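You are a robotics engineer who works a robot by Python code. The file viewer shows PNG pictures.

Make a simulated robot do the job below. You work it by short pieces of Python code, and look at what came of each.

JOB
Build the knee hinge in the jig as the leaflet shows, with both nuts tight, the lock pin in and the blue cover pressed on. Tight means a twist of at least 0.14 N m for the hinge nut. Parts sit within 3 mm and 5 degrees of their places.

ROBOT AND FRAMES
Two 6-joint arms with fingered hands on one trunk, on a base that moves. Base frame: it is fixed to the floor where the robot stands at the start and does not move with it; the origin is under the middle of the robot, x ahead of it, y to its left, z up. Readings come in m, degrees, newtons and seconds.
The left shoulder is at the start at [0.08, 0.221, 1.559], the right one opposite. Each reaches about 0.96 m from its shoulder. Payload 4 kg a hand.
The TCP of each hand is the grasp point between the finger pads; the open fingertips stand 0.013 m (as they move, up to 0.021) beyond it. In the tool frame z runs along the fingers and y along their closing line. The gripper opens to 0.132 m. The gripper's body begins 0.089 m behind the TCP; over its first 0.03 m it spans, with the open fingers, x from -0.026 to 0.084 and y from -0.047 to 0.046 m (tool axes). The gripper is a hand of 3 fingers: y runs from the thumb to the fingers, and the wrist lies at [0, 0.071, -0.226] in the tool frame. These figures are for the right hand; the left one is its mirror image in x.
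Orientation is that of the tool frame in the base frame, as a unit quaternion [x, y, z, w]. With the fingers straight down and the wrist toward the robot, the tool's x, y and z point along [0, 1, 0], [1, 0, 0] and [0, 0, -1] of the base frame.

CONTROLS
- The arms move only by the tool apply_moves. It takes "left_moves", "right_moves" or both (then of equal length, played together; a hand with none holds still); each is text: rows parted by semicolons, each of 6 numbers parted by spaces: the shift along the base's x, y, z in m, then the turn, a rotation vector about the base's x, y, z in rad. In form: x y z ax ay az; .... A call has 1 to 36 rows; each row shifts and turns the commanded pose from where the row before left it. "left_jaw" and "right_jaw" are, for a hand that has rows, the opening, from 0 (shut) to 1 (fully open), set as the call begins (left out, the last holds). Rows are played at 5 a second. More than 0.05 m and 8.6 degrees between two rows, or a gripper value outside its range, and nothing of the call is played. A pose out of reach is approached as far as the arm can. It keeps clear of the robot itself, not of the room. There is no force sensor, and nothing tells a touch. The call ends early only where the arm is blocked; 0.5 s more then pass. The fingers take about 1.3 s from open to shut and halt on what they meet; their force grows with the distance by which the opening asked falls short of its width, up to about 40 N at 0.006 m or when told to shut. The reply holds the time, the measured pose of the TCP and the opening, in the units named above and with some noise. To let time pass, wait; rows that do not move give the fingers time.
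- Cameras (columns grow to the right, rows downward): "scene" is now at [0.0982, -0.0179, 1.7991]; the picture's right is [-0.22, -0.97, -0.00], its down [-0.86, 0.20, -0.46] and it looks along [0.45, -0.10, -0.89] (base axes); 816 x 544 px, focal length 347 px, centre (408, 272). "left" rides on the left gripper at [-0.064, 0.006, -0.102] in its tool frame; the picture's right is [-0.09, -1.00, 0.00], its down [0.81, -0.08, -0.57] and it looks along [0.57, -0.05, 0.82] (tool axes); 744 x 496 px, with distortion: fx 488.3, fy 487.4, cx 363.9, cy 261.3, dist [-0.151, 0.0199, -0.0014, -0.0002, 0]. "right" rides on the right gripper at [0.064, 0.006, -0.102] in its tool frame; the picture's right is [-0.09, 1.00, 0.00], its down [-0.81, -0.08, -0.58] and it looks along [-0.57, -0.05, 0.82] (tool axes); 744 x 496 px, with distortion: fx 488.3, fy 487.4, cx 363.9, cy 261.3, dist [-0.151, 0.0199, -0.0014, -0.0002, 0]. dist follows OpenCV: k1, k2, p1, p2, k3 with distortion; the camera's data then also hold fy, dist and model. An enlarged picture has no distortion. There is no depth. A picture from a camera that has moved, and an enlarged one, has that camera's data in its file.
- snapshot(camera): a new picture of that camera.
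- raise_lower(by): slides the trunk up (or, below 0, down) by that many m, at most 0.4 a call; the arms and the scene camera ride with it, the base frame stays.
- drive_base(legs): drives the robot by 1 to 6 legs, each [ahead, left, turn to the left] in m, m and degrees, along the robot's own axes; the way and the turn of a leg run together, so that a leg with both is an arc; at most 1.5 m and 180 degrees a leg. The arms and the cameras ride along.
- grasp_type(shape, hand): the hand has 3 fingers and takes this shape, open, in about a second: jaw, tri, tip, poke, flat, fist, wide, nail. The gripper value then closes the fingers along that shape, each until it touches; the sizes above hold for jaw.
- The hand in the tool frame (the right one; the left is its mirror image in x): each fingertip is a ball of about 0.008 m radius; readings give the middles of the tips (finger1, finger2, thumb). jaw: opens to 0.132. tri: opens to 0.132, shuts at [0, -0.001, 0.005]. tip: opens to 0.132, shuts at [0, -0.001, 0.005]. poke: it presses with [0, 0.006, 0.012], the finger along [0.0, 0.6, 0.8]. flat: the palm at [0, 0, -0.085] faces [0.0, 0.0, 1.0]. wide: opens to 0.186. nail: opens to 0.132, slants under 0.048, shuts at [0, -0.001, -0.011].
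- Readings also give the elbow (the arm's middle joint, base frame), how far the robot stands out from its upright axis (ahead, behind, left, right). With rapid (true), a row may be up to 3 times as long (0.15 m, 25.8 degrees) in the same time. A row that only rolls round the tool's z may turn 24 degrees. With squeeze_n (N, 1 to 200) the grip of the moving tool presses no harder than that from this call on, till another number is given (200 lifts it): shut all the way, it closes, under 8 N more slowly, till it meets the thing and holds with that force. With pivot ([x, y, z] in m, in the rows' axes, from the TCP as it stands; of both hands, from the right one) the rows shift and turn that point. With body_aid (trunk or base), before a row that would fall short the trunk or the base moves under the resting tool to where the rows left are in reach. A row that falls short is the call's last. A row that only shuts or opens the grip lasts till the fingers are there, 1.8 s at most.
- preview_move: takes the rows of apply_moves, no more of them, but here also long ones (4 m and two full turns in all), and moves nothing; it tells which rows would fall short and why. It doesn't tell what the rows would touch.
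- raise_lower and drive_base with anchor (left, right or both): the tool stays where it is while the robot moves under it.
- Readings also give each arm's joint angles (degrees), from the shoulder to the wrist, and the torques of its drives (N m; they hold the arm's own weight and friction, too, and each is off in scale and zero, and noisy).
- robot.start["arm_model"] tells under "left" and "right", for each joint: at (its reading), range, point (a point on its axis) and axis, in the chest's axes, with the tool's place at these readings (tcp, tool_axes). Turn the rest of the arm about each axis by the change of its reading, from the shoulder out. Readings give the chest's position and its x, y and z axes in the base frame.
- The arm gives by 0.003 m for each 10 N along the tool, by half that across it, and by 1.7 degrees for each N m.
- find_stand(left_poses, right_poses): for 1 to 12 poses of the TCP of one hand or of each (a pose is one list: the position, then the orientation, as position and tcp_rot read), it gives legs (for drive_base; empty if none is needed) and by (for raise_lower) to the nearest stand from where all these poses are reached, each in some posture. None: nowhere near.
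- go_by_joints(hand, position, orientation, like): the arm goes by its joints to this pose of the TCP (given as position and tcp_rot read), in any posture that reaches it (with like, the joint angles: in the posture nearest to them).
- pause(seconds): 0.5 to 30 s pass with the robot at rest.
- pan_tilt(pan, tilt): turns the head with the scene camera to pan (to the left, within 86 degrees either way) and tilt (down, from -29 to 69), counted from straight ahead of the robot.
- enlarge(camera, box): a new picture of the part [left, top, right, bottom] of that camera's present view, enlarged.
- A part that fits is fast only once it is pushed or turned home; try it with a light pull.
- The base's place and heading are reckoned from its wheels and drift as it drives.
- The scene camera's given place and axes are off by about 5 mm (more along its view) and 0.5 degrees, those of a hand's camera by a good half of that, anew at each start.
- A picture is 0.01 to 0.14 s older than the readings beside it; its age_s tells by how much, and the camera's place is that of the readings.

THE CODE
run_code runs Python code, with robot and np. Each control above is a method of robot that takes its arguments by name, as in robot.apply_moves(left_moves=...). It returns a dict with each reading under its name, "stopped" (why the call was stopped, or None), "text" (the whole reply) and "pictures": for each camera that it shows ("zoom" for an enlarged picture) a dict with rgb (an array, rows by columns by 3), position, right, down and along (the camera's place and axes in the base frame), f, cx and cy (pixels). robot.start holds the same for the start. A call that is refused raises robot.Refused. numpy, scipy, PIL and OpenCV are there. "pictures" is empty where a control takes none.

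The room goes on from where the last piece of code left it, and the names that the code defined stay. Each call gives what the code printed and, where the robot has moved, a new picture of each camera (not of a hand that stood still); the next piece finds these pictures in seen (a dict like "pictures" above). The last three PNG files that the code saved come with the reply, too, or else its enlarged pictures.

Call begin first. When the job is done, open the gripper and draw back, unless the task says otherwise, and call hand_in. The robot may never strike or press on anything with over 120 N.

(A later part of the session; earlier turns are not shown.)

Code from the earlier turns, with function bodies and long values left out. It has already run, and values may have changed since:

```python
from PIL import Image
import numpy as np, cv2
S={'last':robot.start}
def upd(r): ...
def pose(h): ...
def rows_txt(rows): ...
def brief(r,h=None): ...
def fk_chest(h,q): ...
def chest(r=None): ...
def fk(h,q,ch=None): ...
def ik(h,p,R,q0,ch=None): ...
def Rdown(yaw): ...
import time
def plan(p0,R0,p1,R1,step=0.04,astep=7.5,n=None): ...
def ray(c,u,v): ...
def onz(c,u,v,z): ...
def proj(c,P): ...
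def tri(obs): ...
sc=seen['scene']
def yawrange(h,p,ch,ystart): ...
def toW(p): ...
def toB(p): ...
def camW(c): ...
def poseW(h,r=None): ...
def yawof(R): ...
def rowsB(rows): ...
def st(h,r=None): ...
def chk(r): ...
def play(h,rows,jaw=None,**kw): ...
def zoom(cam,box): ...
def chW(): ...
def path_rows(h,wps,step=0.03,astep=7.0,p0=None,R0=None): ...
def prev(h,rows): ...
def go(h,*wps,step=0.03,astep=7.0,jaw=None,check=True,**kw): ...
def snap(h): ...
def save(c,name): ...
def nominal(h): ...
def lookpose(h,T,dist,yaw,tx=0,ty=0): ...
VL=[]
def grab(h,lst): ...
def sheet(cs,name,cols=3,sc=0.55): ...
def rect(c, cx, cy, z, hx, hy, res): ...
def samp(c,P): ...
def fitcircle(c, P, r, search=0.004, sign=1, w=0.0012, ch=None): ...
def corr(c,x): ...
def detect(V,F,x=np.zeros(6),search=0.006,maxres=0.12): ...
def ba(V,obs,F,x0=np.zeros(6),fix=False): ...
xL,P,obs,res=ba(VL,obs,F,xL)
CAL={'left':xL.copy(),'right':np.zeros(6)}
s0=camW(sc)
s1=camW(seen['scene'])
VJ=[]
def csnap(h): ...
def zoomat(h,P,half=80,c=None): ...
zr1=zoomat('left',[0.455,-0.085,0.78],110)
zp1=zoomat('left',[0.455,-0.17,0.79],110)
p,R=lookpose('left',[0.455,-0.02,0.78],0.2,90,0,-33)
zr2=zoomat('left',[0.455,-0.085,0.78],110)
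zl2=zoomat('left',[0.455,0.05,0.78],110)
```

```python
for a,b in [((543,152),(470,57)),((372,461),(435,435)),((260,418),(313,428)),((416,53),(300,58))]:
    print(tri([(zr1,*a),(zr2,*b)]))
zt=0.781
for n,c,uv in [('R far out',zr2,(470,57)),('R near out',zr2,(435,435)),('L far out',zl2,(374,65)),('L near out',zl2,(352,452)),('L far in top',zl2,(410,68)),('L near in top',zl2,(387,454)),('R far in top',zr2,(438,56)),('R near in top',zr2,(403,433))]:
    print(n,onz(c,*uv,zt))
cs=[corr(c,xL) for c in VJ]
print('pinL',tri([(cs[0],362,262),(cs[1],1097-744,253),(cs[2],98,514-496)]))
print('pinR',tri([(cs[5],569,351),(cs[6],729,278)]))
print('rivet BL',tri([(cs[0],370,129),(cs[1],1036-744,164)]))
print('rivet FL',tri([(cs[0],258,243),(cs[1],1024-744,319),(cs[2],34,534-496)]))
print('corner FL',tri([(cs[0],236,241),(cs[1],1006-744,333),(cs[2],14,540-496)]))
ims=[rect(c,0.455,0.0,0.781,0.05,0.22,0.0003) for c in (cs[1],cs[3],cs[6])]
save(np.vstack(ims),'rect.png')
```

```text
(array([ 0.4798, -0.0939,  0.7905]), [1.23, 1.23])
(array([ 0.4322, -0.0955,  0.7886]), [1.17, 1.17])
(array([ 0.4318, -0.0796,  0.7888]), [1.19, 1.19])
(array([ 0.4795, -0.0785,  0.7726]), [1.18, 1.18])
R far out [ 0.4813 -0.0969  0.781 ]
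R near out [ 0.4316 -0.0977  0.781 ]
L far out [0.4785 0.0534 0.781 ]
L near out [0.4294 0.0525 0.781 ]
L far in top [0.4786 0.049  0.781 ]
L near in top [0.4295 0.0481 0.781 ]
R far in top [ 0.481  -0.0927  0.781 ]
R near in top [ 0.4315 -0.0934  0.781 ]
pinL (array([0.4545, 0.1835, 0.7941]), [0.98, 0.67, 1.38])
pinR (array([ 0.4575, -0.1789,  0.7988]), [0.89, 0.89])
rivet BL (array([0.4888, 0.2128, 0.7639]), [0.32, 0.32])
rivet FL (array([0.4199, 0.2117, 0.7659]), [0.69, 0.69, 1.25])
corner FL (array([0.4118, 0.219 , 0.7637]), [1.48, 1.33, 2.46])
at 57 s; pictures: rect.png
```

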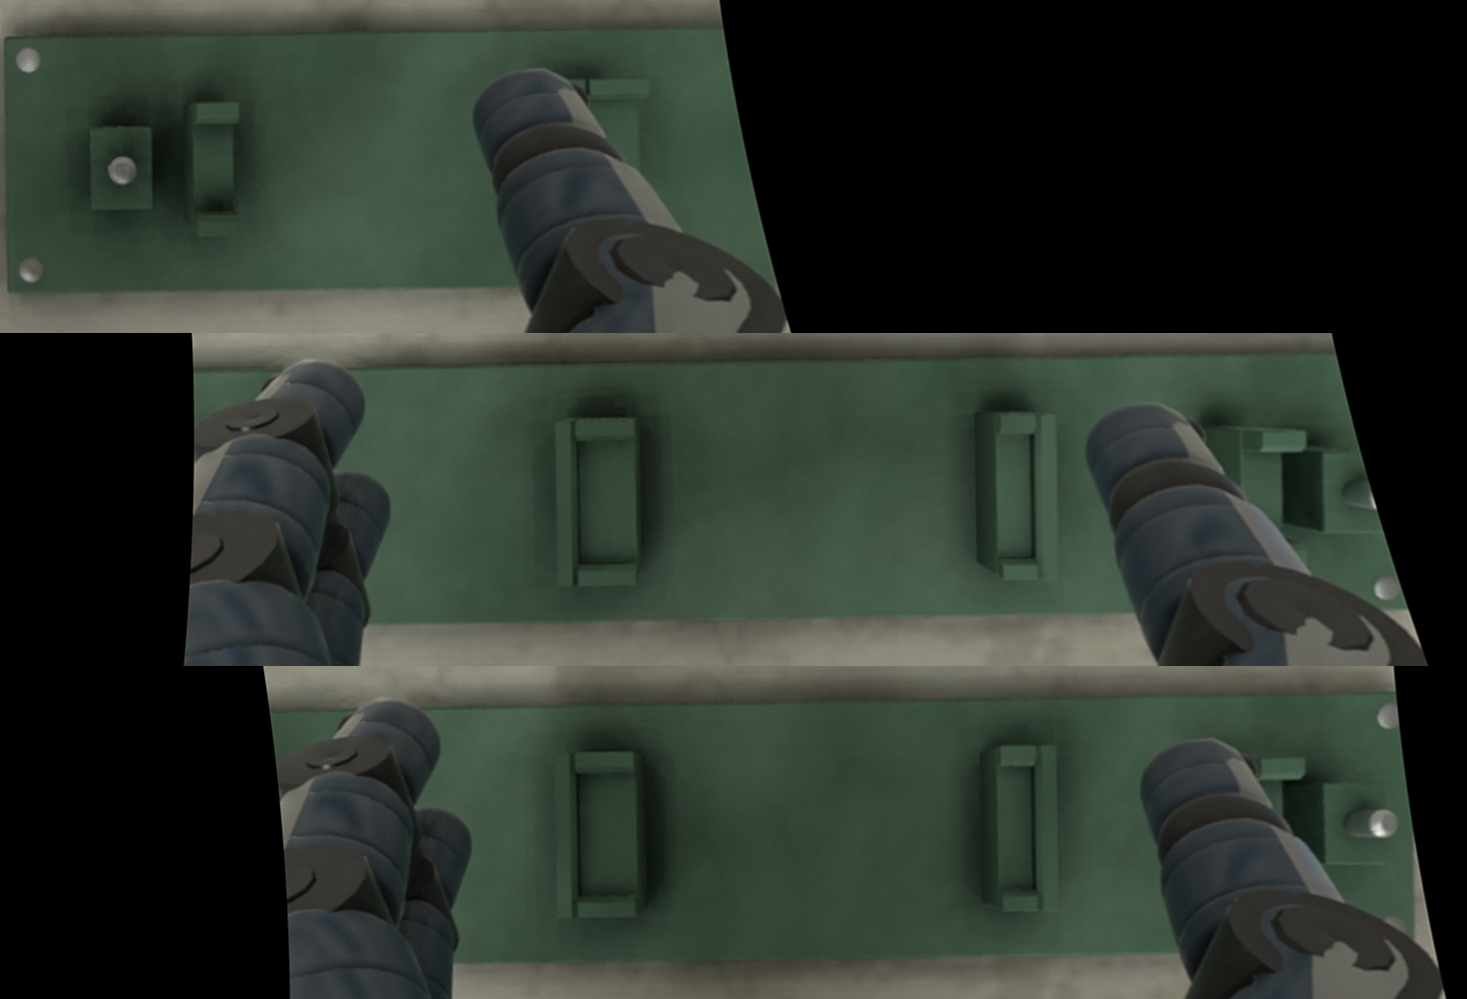

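```python
sift=cv2.SIFT_create(contrastThreshold=0.008,edgeThreshold=12)
clahe=cv2.createCLAHE(2.0,(4,4))
def fingermask(h):
    m=np.full((496,744),255,np.uint8)
    L=np.array([[0,140],[70,115],[120,140],[135,240],[118,350],[160,496],[0,496]]); Rr=np.array([[590,220],[640,200],[690,260],[744,330],[744,496],[560,496],[592,380]])
    if h=='right':
        L=L*[-1,1]+[752,0]; Rr=Rr*[-1,1]+[730,0]; L[[0,-1],0]=744; Rr[[3,4],0]=0; L[:,0]-=18*(L[:,0]<744)
    cv2.fillPoly(m,[L.astype(np.int32),Rr.astype(np.int32)],0); return m
def feats(c,h,z=0.758,res=0.0005):
    # features found in the top view of the table plane, mapped back to pixels
    cc=corr(c,CAL[h]); o,d=ray(cc,372,230); ctr=o+d*(z-o[2])/d[2]; H=0.22
    g=rect(cc,ctr[0],ctr[1],z,H,H,res)
    mk=dict(cc); mk['rgb']=np.dstack([fingermask(h)]*3); m=rect(mk,ctr[0],ctr[1],z,H,H,res)[...,0]
    n=m.shape[0]; X=ctr[0]+H-(np.arange(n)+0.5)*res; Y=ctr[1]+H-(np.arange(n)+0.5)*res
    XX,YY=np.meshgrid(X,Y,indexing='ij'); D=np.dstack([XX-o[0],YY-o[1],np.full_like(XX,z-o[2])]); cosang=(D@cc['along'])/np.linalg.norm(D,axis=2)
    m=((m>250)&(cosang>0.72)&(XX>0.365)).astype(np.uint8)*255; m=cv2.erode(m,np.ones((17,17),np.uint8))
    gr=cv2.cvtColor(g,cv2.COLOR_RGB2GRAY)
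    kp,de=sift.detectAndCompute(gr,m)
    XY=np.array([[ctr[0]+H-(k.pt[1]+0.5)*res,ctr[1]+H-(k.pt[0]+0.5)*res,z] for k in kp])
    return XY,proj(cc,XY),de,np.array([k.size for k in kp])
def tracks(V,h):
    Fs=[feats(c,h) for c in V]; par={}
    def find(a):
        while par.setdefault(a,a)!=a: a=par[a]
        return a
    for i in range(len(V)):
        for j in range(i+1,len(V)):
            A,B=Fs[i],Fs[j]
            dxy=np.linalg.norm(A[0][:,None]-B[0][None],axis=2); 
            dd=np.sqrt(np.maximum((A[2]**2).sum(1)[:,None]+(B[2]**2).sum(1)[None]-2*A[2]@B[2].T,0)); dd[dxy>0.006]=1e4
            for a in range(len(A[0])):
                b=dd[a].argmin()
                if dd[a,b]<170 and dd[:,b].argmin()==a and A[3][a]<25: par[find((i,a))]=find((j,b))
    G={}
    for k in list(par): G.setdefault(find(k),[]).append(k)
    out=[]; seen_=set()
    for g in G.values():
        if len(g)>=3 and len({i for i,_ in g})==len(g):
            key=tuple(np.round(Fs[g[0][0]][1][g[0][1]],2))
            if key in seen_: continue
            seen_.add(key)
            out.append((np.mean([Fs[i][0][a] for i,a in g],0),[(i,Fs[i][1][a]) for i,a in g]))
    return out,Fs
t0=time.time(); VA=VL+VJ; TR,Fs=tracks(VA,'left'); print(len(TR),[len(f[0]) for f in Fs],np.bincount([i for t in TR for i,_ in t[1]]),time.time()-t0)
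```

```text
310 [959, 749, 741, 625, 893, 887, 1227, 900, 719, 958, 419, 404, 504, 391, 428, 497, 355] [103  95  54  46  87 107 103  90  33 143  27  47  54  53  44  38  41] 27.692833185195923
at 57 s; pictures: none, as the robot has not moved
```

```python
from scipy.sparse import lil_matrix
def fullba(V,TR,x0,sp=0.0005,sr=0.002,intr=False,nfev=40):
    n=len(V); m=len(TR)
    oi=np.array([i for t in TR for i,_ in t[1]]); oj=np.array([j for j,t in enumerate(TR) for _ in t[1]]); ouv=np.array([uv for t in TR for _,uv in t[1]])
    def cams(z):
        out=[]
        for i,c in enumerate(V):
            d=corr(corr(c,z[:6]),z[9+6*i:15+6*i])
            if intr: d['f']=c['f']*(1+z[6]); d['fy']=c['fy']*(1+z[6]); d['cx']=c['cx']+z[7]*500; d['cy']=c['cy']+z[8]*500
            out.append(d)
        return out
    def f(z):
        P=z[9+6*n:].reshape(-1,3); r=np.zeros((len(oi),2))
        for i,c in enumerate(cams(z)):
            k=oi==i
            if k.any(): r[k]=proj(c,P[oj[k]])-ouv[k]
        r=r/0.3; a=np.linalg.norm(r,axis=1,keepdims=True)+1e-9; r=r*np.sqrt(np.log1p(a*a/2)*2)/a
        pv=z[9:9+6*n].reshape(n,6)/np.array([sp]*3+[sr]*3)
        return np.r_[r.ravel(),pv.ravel(),z[:3]/0.004,z[3:6]/0.008,z[6:9]/0.01]
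    z0=np.r_[x0,np.zeros(3+6*n),np.concatenate([t[0] for t in TR])]
    N=len(oi); J=lil_matrix((2*N+6*n+9,len(z0)),dtype=int)
    for k in range(N):
        J[2*k:2*k+2,:9]=1; J[2*k:2*k+2,9+6*oi[k]:15+6*oi[k]]=1; J[2*k:2*k+2,9+6*n+3*oj[k]:12+6*n+3*oj[k]]=1
    for k in range(6*n): J[2*N+k,9+k]=1
    for k in range(9): J[2*N+6*n+k,k]=1
    from scipy.optimize._numdiff import approx_derivative, group_columns
    import scipy.sparse as sp_
    from scipy.sparse.linalg import spsolve
    J=J.tocsc(); gr=group_columns(J); z=z0; lam=1.0; r=f(z)
    for it in range(nfev):
        A=approx_derivative(f,z,method='2-point',abs_step=1e-7,f0=r,sparsity=(J,gr)); H=(A.T@A).tocsc(); g=A.T@r
        for tr in range(8):
            dz=-spsolve(H+lam*1e3*sp_.identity(len(z),format='csc'),g); r2=f(z+dz)
            if r2@r2<r@r: break
            lam*=5
        imp=r@r-r2@r2; z=z+dz; r=r2; lam=max(lam/5,1e-3)
        if imp<0.05: break
    P=z[9+6*n:].reshape(-1,3); cs=cams(z)
    e=np.array([np.linalg.norm(proj(cs[i],P[j])-uv) for i,j,uv in zip(oi,oj,ouv)])
    print('it',it,'cost',r@r,'med px',np.median(e),'mount',z[:3]*1000,np.degrees(z[3:6]),'intr',z[6],z[7]*500,z[8]*500)
    return z[:6],z[9:9+6*n].reshape(n,6),P,cs
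HT=[(P[k],[(o[0],o[2]) for o in obs if o[1]==k]) for k in P]
t0=time.time()
x1,pv,PP,cs=fullba(VA,TR+HT,xL); print(time.time()-t0)
print(np.c_[pv[:,:3]*1000,np.degrees(pv[:,3:])].round(2))
print(np.percentile(PP[:len(TR),2],[10,25,50,75,90])); print(PP[len(TR):])
x2,pv2,PP2,cs2=fullba(VA,TR+HT,xL,intr=True)
```

```text
it 39 cost 3332.4721489946187 med px 0.24338311061082452 mount [-0.1428  1.5302 -2.6696] [-0.4366  0.1503  0.129 ] intr 0.0 0.0 0.0
9.900830030441284
[[ 0.05  0.07 -0.65 -0.03  0.07  0.04]
 [-0.27  0.03  0.55  0.03  0.08  0.  ]
 [ 0.06  0.04  0.67 -0.03 -0.01 -0.05]
 [ 0.27 -0.04  0.16  0.05  0.02 -0.11]
 [-0.03 -0.4  -0.22  0.03  0.1  -0.09]
 [ 0.48  0.04  0.12 -0.07 -0.02 -0.06]
 [ 0.74  0.4   0.16  0.04 -0.02  0.01]
 [-0.1   0.56 -0.14 -0.03 -0.08  0.07]
 [-0.58 -0.8  -0.56  0.04  0.03 -0.03]
 [ 0.3  -0.05 -0.19 -0.03  0.02  0.08]
 [-0.32  0.47  0.23 -0.02 -0.02  0.06]
 [-0.31 -0.59  0.12  0.09 -0.05 -0.04]
 [-0.18  0.38  0.43 -0.06 -0.09 -0.04]
 [-0.04  0.41 -0.35 -0.02  0.    0.06]
 [ 0.19 -0.3  -0.17  0.02  0.04 -0.04]
 [-0.25 -0.44 -0.25  0.01 -0.06  0.07]
 [ 0.    0.25  0.03 -0.05 -0.02  0.07]]
[0.7577 0.7601 0.7608 0.7632 0.7695]
[[0.4992 0.4111 0.7828]
 [0.4991 0.3641 0.7828]
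 [0.4989 0.3141 0.7828]
 [0.4232 0.3097 0.7826]
 [0.5536 0.4131 0.7949]
 [0.5519 0.302  0.7948]
 [0.6108 0.3983 0.7949]
 [0.6109 0.2873 0.7949]
 [0.5543 0.4602 0.7951]
 [0.6106 0.4454 0.795 ]]
it 39 cost 3335.7256195496398 med px 0.24433125245527254 mount [-0.3616  1.4964 -2.125 ] [-0.3549  0.0587  0.1261] intr -0.0015517206418525745 -1.2038539246500788 -0.6964488937436939
at 57 s; pictures: none, as the robot has not moved
```

```python
CAL['left']=x1.copy(); csA=cs; PPA=PP
nL=len(VL); cj=cs[nL:]
def rez(z,i): return corr(corr(z['raw'],x1),pv[i])
zr1=rez(zr1|{'raw':zr1['raw']},nL+5) if 'raw' in zr1 else zr1
zr2=rez(zr2,nL+6); zl2=rez(zl2,nL+6); zp1=rez(zp1,nL+5)
for a,b in [((543,152),(470,57)),((372,461),(435,435)),((260,418),(313,428)),((416,53),(300,58))]:
    print(tri([(zr1,*a),(zr2,*b)]))
print('pinL',tri([(cj[0],362,262),(cj[1],1097-744,253),(cj[2],98,514-496)]))
print('pinR',tri([(cj[5],569,351),(cj[6],729,278)]))
print('rivet BL',tri([(cj[0],370,129),(cj[1],1036-744,164)]))
print('rivet FL',tri([(cj[0],258,243),(cj[1],1024-744,319),(cj[2],34,534-496)]))
from PIL import ImageDraw
def grid(c,cx,cy,z,hx,hy,res,stp=0.005,gain=1.0,marks=()):
    im=Image.fromarray(np.clip(rect(c,cx,cy,z,hx,hy,res)*float(gain),0,255).astype(np.uint8)); d=ImageDraw.Draw(im); W,H=im.size
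    for k in range(int(np.ceil((cx-hx)/stp)),int((cx+hx)/stp)+1):
        v=(cx+hx-k*stp)/res-0.5; d.line([(0,v),(8,v)],fill=(255,255,0)); d.line([(W-8,v),(W,v)],fill=(255,255,0)); d.text((10,v-5),'%g'%round(k*stp*1000,1),fill=(255,255,0))
    for k in range(int(np.ceil((cy-hy)/stp)),int(np.floor((cy+hy)/stp))+1):
        u=(cy+hy-k*stp)/res-0.5; d.line([(u,0),(u,8)],fill=(255,255,0)); d.line([(u,H-8),(u,H)],fill=(255,255,0)); d.text((u-8,10),'%g'%round(k*stp*1000,1),fill=(255,255,0))
    for m in marks:
        u=(cy+hy-m[1])/res-0.5; v=(cx+hx-m[0])/res-0.5; rr=(m[2] if len(m)>2 else 0.0003)/res
        d.ellipse([u-rr,v-rr,u+rr,v+rr],outline=(255,0,0))
    return np.asarray(im)
save(np.hstack([grid(zl2,0.455,0.04,0.788,0.03,0.02,0.0001,gain=2),grid(zr2,0.455,-0.088,0.788,0.03,0.02,0.0001,gain=2),grid(zr1,0.455,-0.088,0.788,0.03,0.02,0.0001,gain=2)]),'a.png')
save(np.vstack([grid(cs[i],0.423,0.36,0.7827,0.03,0.075,0.00015) for i in (5,7,3)]),'b.png')
save(np.vstack([grid(cs[i],0.499,0.362,0.7827,0.025,0.075,0.00015) for i in (7,)]+[grid(cs[i],0.553,0.381,0.7949,0.02,0.1,0.0002) for i in (7,)]),'c.png')
```

```text
(array([ 0.4797, -0.0961,  0.7879]), [0.11, 0.11])
(array([ 0.4307, -0.0965,  0.7867]), [0.06, 0.06])
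(array([ 0.4306, -0.0802,  0.7869]), [0.01, 0.01])
(array([ 0.4796, -0.0801,  0.7694]), [0.05, 0.05])
pinL (array([0.4565, 0.1844, 0.7972]), [0.05, 0.06, 0.09])
pinR (array([ 0.4548, -0.1835,  0.7962]), [0.26, 0.26])
rivet BL (array([0.4908, 0.2129, 0.7674]), [0.05, 0.05])
rivet FL (array([0.4223, 0.2133, 0.7691]), [0.13, 0.14, 0.04])
at 57 s; pictures: a.png, b.png, c.png
```

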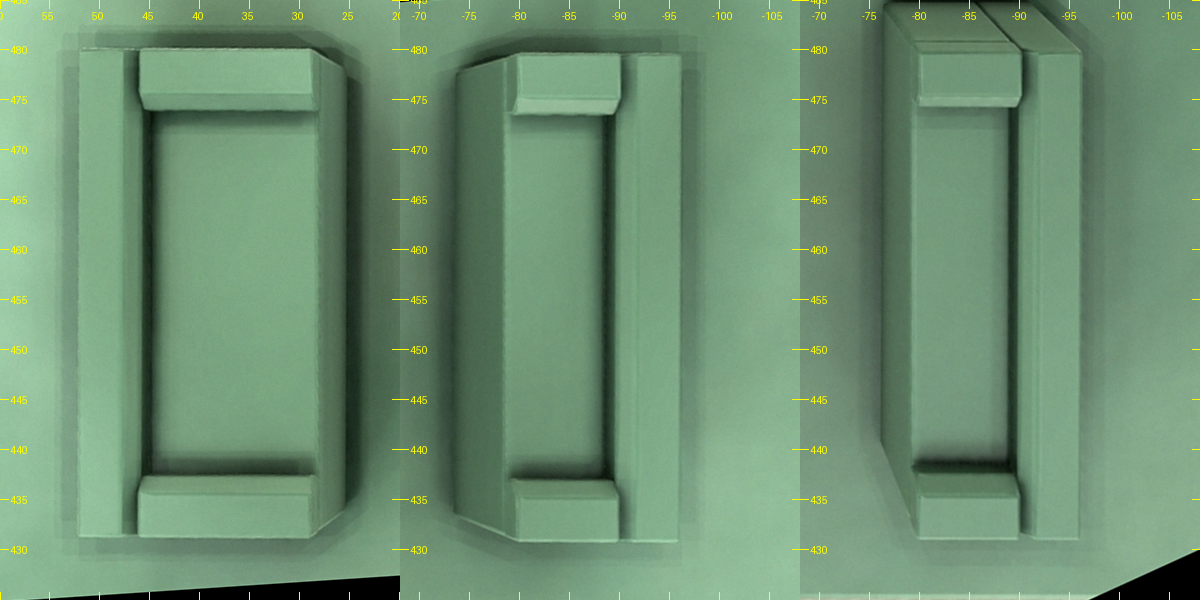

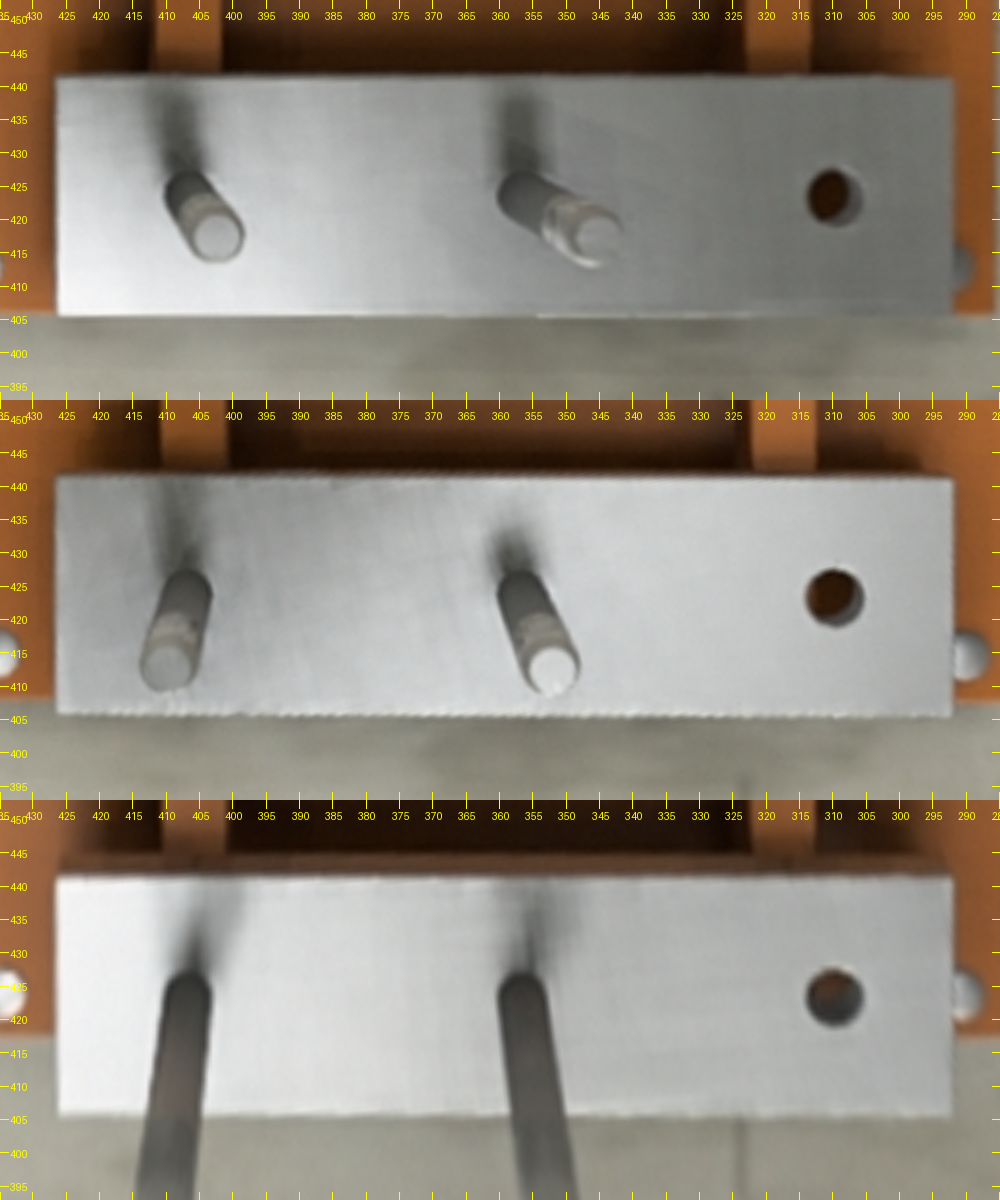

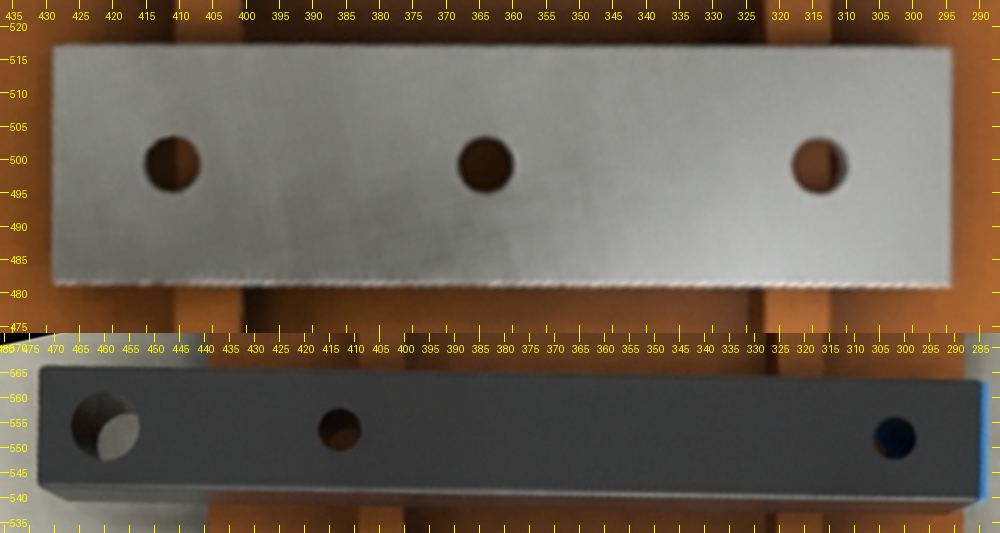

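```python
go('left',([0.44,0.1,0.92],110),([0.42,0.33,0.96],150)); st('left')
r=upd(robot.raise_lower(by=-0.05)); chk(r); st('left'); st('right'); print(r['chest position'])
ok,t=prev('right',path_rows('right',[([0.25,-0.6,0.89],-90),([0.40,-0.42,0.9],-110)])); print(t)
```

```text
left p [0.4204 0.3285 0.9597] yaw 150.2 z [ 0.004  0.001 -1.   ] w 0.1319 q [27.8, -10.8, 0.0, 107.7, 34.2, -75.2, 120.0] t 61.0
left p [0.4193 0.3273 0.9102] yaw 150.2 z [ 0.004  0.001 -1.   ] w 0.1319 q [27.9, -11.0, 0.0, 107.8, 34.2, -75.2, 119.9] t 62.1
right p [ 0.2135 -0.6248  0.8921] yaw -0.4 z [ 0.  0. -1.] w 0.1318 q [63.1, 11.0, 0.0, 80.3, -37.1, -108.0, -69.6] t 62.1
[0.1738, 0.0057, 1.5092]
right hand would fall short: row 3, 4, 5, 6, 7, 8, 9, 10, 11, 12, 13, 14, 15, 16, 17, 18, 19, 20, 21 (row 3: joint 5 at its end (1 is at the shoulder); short by 0.004 m and 6.0 degrees; another posture of the arm reaches the last pose; with body_aid the robot looks for a place from which the rows are in reach)
right fingertips at the last pose, as now bent (base frame): [[0.351, -0.591, 0.894], [0.333, -0.575, 0.894], [0.44, -0.472, 0.895]]
at 62 s; pictures: scene, right, left
```

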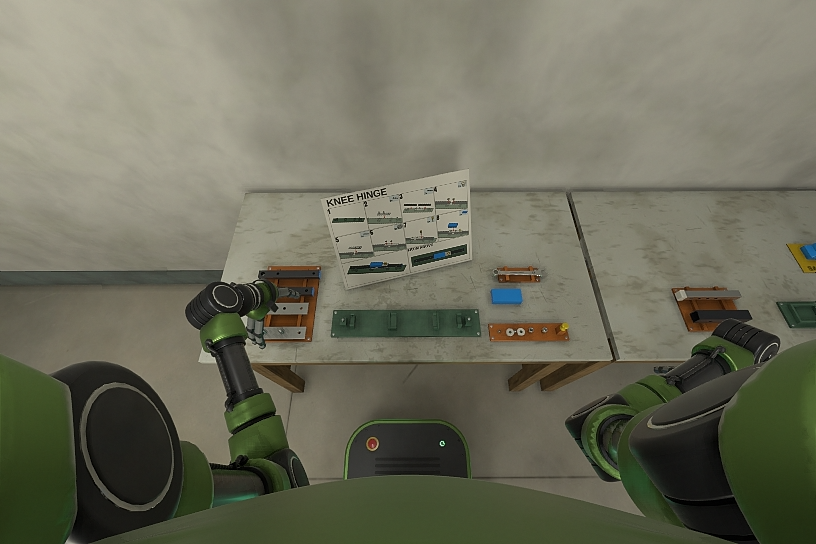

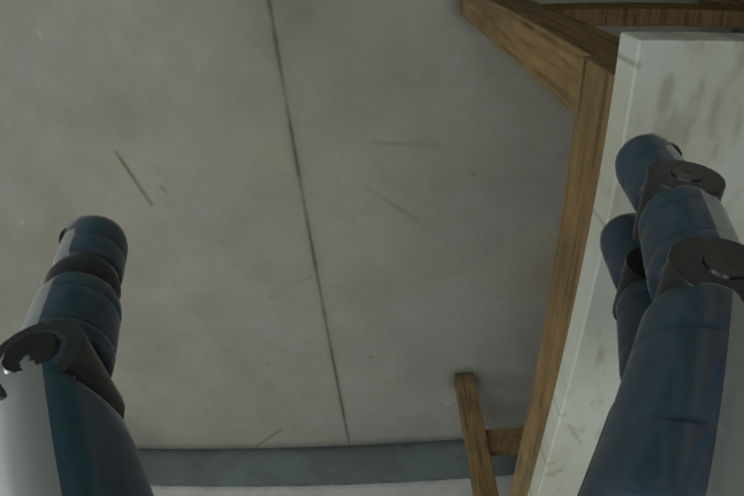

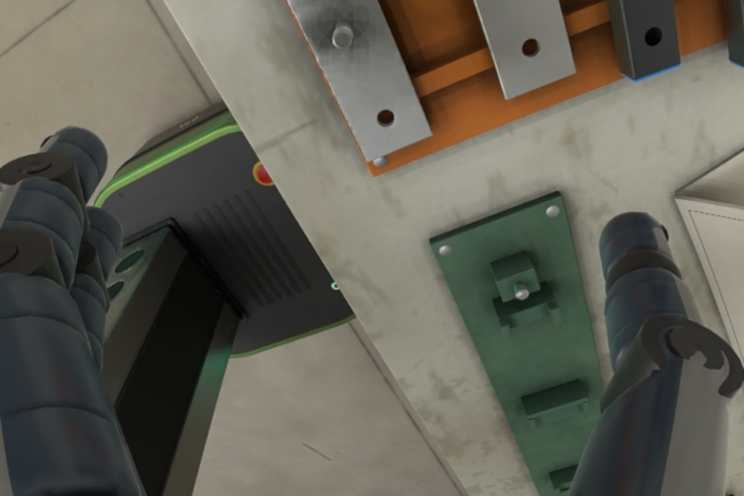

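```python
VR=[]
go('right',([0.25,-0.58,0.9],60),([0.36,-0.42,0.9],90))
T=[0.45,-0.35,0.78]
for (d,yaw,tx,ty) in [(0.25,90,0,0),(0.24,125,0,0),(0.24,120,0,25),(0.24,90,0,33),(0.25,90,15,15),(0.25,70,-15,10),(0.22,60,0,0),(0.22,45,0,15)]:
    p,R=lookpose('right',T,d,yaw,tx,ty); print(p)
    if S['ok'] or True:
        r=go('right',(p,R))
        if S['ok']: grab('right',VR)
sheet(VR,'sheet.png')
```

```text
[ 0.371  -0.343   0.8827]
[ 0.3863 -0.3867  0.8745]
[ 0.4239 -0.3576  0.8966]
[ 0.44   -0.3435  0.8991]
[ 0.3989 -0.3167  0.8945]
[ 0.3866 -0.348   0.8932]
[ 0.3992 -0.3144  0.8581]
[ 0.4259 -0.3182  0.8715]
NOT MOVED (from row 0): right hand would fall short: row 4 (row 4: joint 5 at its end (1 is at the shoulder); short by 0.008 m and 6.0 degrees; the last pose is in reach with the trunk moved by 0.05 m; with body_aid the robot looks for a place from which the rows are in reach)
right fingertips at the last pose, as now bent (base frame): [[0.515, -0.403, 0.87], [0.524, -0.424, 0.864], [0.383, -0.473, 0.868]]
at 80 s; pictures: scene, right, sheet.png
```

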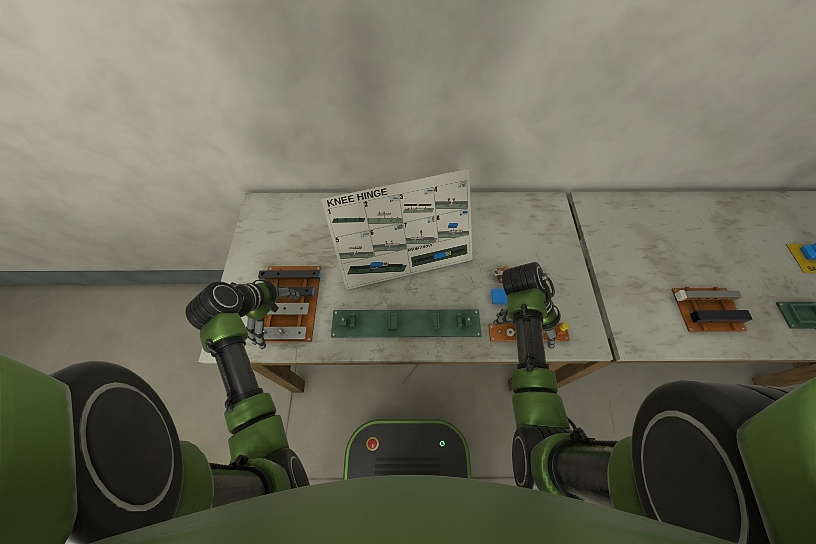

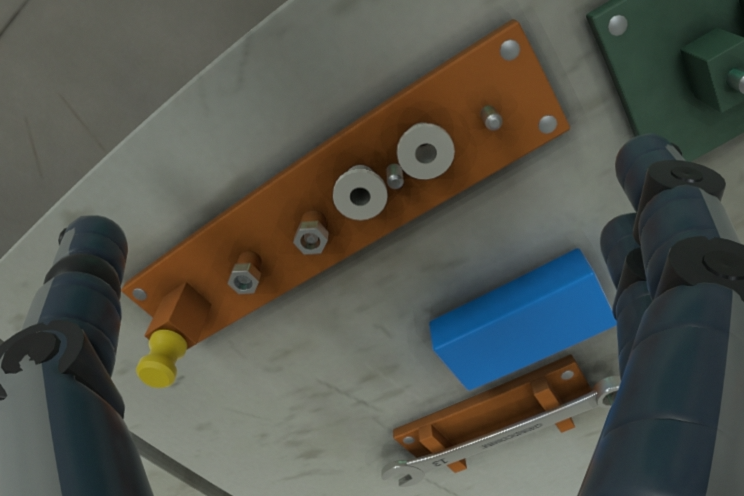

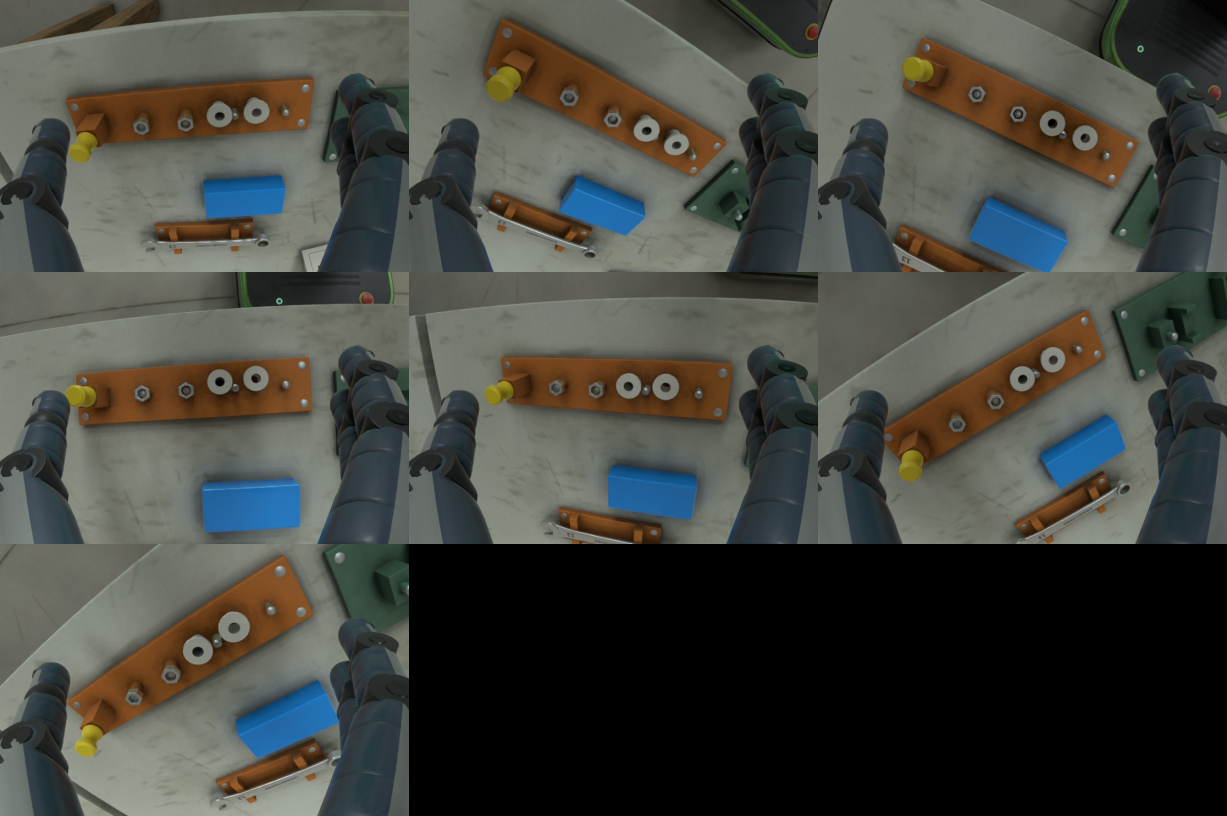

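```python
go('right',([0.36,-0.35,0.88],90))
p,R=lookpose('right',[0.425,-0.36,0.785],0.22,90,0,-30); print(p)
r=go('right',(p,R))
if S['ok']:
    grab('right',VR)
    zs1=zoomat('right',[0.42,-0.31,0.78],110); zs2=zoomat('right',[0.425,-0.38,0.785],110); zs3=zoomat('right',[0.425,-0.44,0.795],130)
```

```text
[ 0.3324 -0.3546  0.8218]
NOT MOVED (from row 0): right hand would fall short: row 3, 4, 5 (row 3: the arm would meet the robot's body; short by 0.006 m and 3.0 degrees; no clear posture reaches the last pose from here; it does with the base 0.071 m ahead and 0.071 to the left; it does with the tool turned by [-12.0, 5.0, -8.0] degrees about the base axes; with body_aid the robot looks for a place from which the rows are in reach)
right fingertips at the last pose, as now bent (base frame): [[0.371, -0.372, 0.812], [0.391, -0.379, 0.824], [0.326, -0.514, 0.819]]
at 82 s; pictures: scene, right
```

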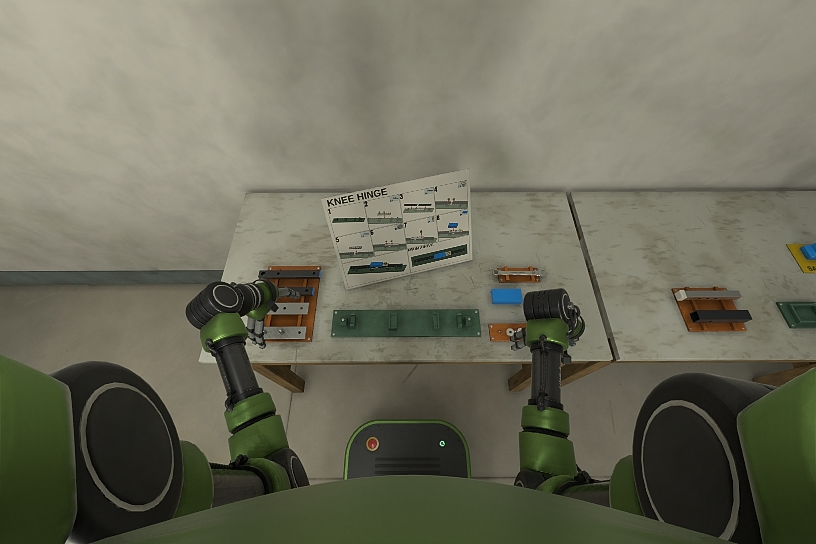

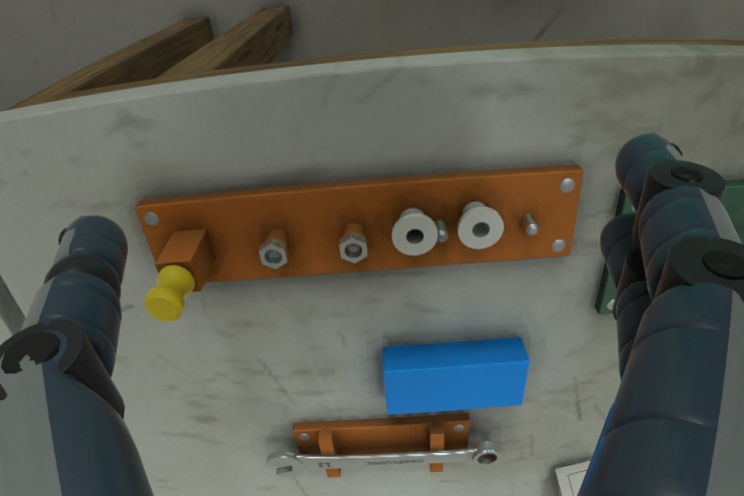

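```python
r=go('right',([0.325,-0.35,0.80],90))
if S['ok']:
    grab('right',VR)
    zs1=zoomat('right',[0.42,-0.31,0.78],110); zs2=zoomat('right',[0.425,-0.38,0.785],110); zs3=zoomat('right',[0.425,-0.44,0.795],130)
```

```text
at 83 s; pictures: scene, right, 175_zoom.png, 177_zoom.png, 179_zoom.png
```

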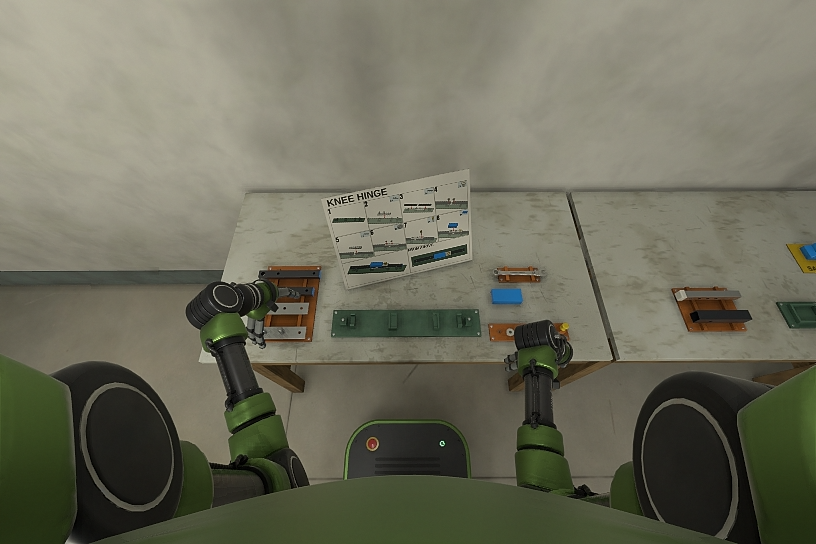

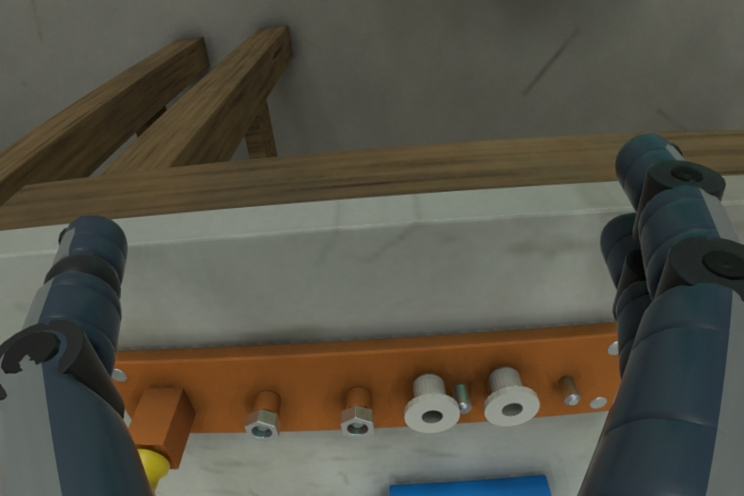

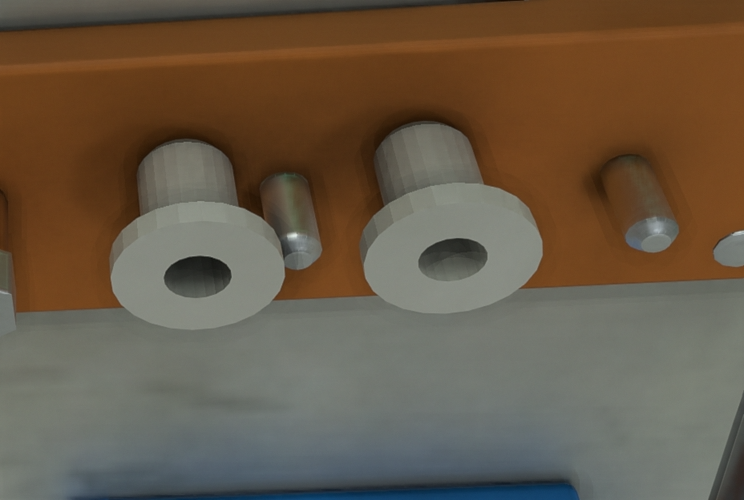

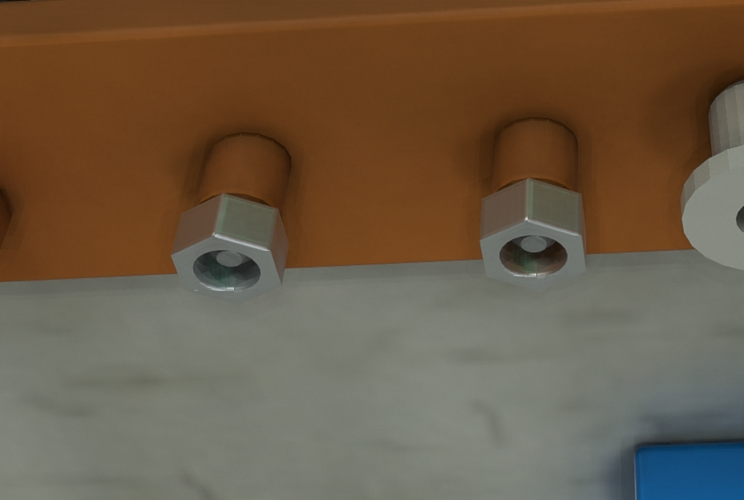

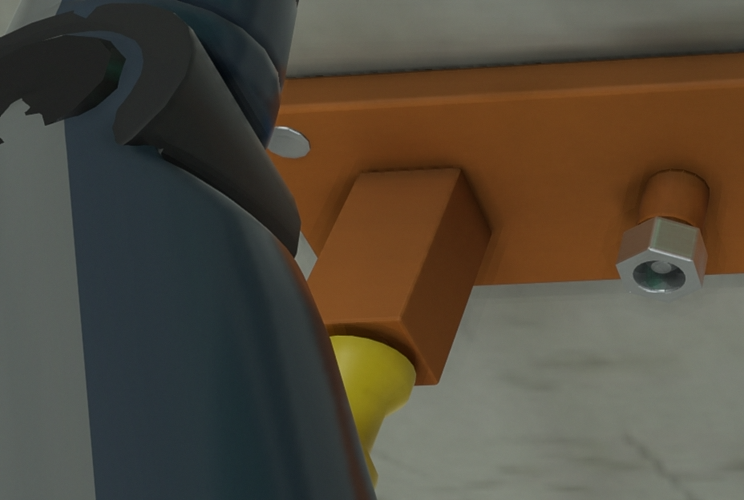

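```python
go('right',([0.34,-0.33,0.89],90))
for (T,d,yaw,tx,ty) in [([0.46,-0.2,0.78],0.24,100,0,10),([0.46,-0.15,0.78],0.23,140,0,0),([0.46,-0.12,0.78],0.23,170,0,10),([0.46,-0.1,0.78],0.23,120,0,30),([0.46,-0.03,0.78],0.23,110,0,5)]:
    p,R=lookpose('right',T,d,yaw,tx,ty); print(p)
    r=go('right',(p,R))
    if S['ok']: grab('right',VR)
sheet(VR[8:],'sheet.png')
def fingermask(h):
    m=np.full((496,744),255,np.uint8)
    if h=='left':
        L=[[0,140],[70,115],[120,140],[135,240],[118,350],[160,496],[0,496]]; Rr=[[590,220],[640,200],[690,260],[744,330],[744,496],[560,496],[592,380]]
    else:
        L=[[0,320],[50,215],[100,205],[140,240],[135,400],[165,496],[0,496]]; Rr=[[605,140],[660,122],[744,165],[744,496],[568,496],[608,370],[590,230]]
    cv2.fillPoly(m,[np.array(L,np.int32),np.array(Rr,np.int32)],0); return m
TRr,Fr=tracks(VR,'right'); print(len(TRr),[len(f[0]) for f in Fr],np.bincount([i for t in TRr for i,_ in t[1]]))
xR,pvR,PPR,csR=fullba(VR,TRr,np.zeros(6),nfev=80)
print(np.c_[pvR[:,:3]*1000,np.degrees(pvR[:,3:])].round(2)); print(np.percentile(PPR[:,2],[10,25,50,75,90]))
```

```text
[ 0.404  -0.2033  0.8858]
[ 0.412  -0.1979  0.8663]
[ 0.4452 -0.1697  0.8767]
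[ 0.4438 -0.1025  0.8885]
[ 0.4018 -0.0448  0.8719]
238 [790, 953, 681, 510, 821, 908, 862, 320, 832, 885, 651, 470, 666] [100  97  53  25  73  83  74   9  82  83  78  28  46]
it 48 cost 2006.0469656906362 med px 0.2093145665843609 mount [ 1.8363 -0.1195 -1.9646] [-0.1812 -0.102  -0.322 ] intr 0.0 0.0 0.0
[[-0.66 -0.25 -0.45 -0.01 -0.15  0.  ]
 [ 0.07 -0.17 -0.06 -0.09  0.    0.04]
 [-0.09  0.34  0.42 -0.04 -0.03 -0.07]
 [ 0.34  0.21 -0.24 -0.06  0.05 -0.02]
 [ 0.2  -0.41 -0.13 -0.03  0.09  0.14]
 [ 0.57  0.39 -0.7   0.   -0.06  0.05]
 [-0.21 -0.3  -0.07  0.06 -0.05  0.08]
 [-0.34  0.04  0.21  0.03  0.   -0.03]
 [ 0.21  0.21  0.09  0.07  0.13 -0.12]
 [ 0.22  0.4   0.71  0.01  0.08 -0.03]
 [ 0.17 -0.44  0.08  0.   -0.04 -0.04]
 [-0.06 -0.21 -0.17  0.02  0.03  0.02]
 [-0.39  0.19  0.29  0.03 -0.05 -0.04]]
[0.7577 0.7584 0.7588 0.7621 0.7673]
at 97 s; pictures: scene, right, sheet.png
```

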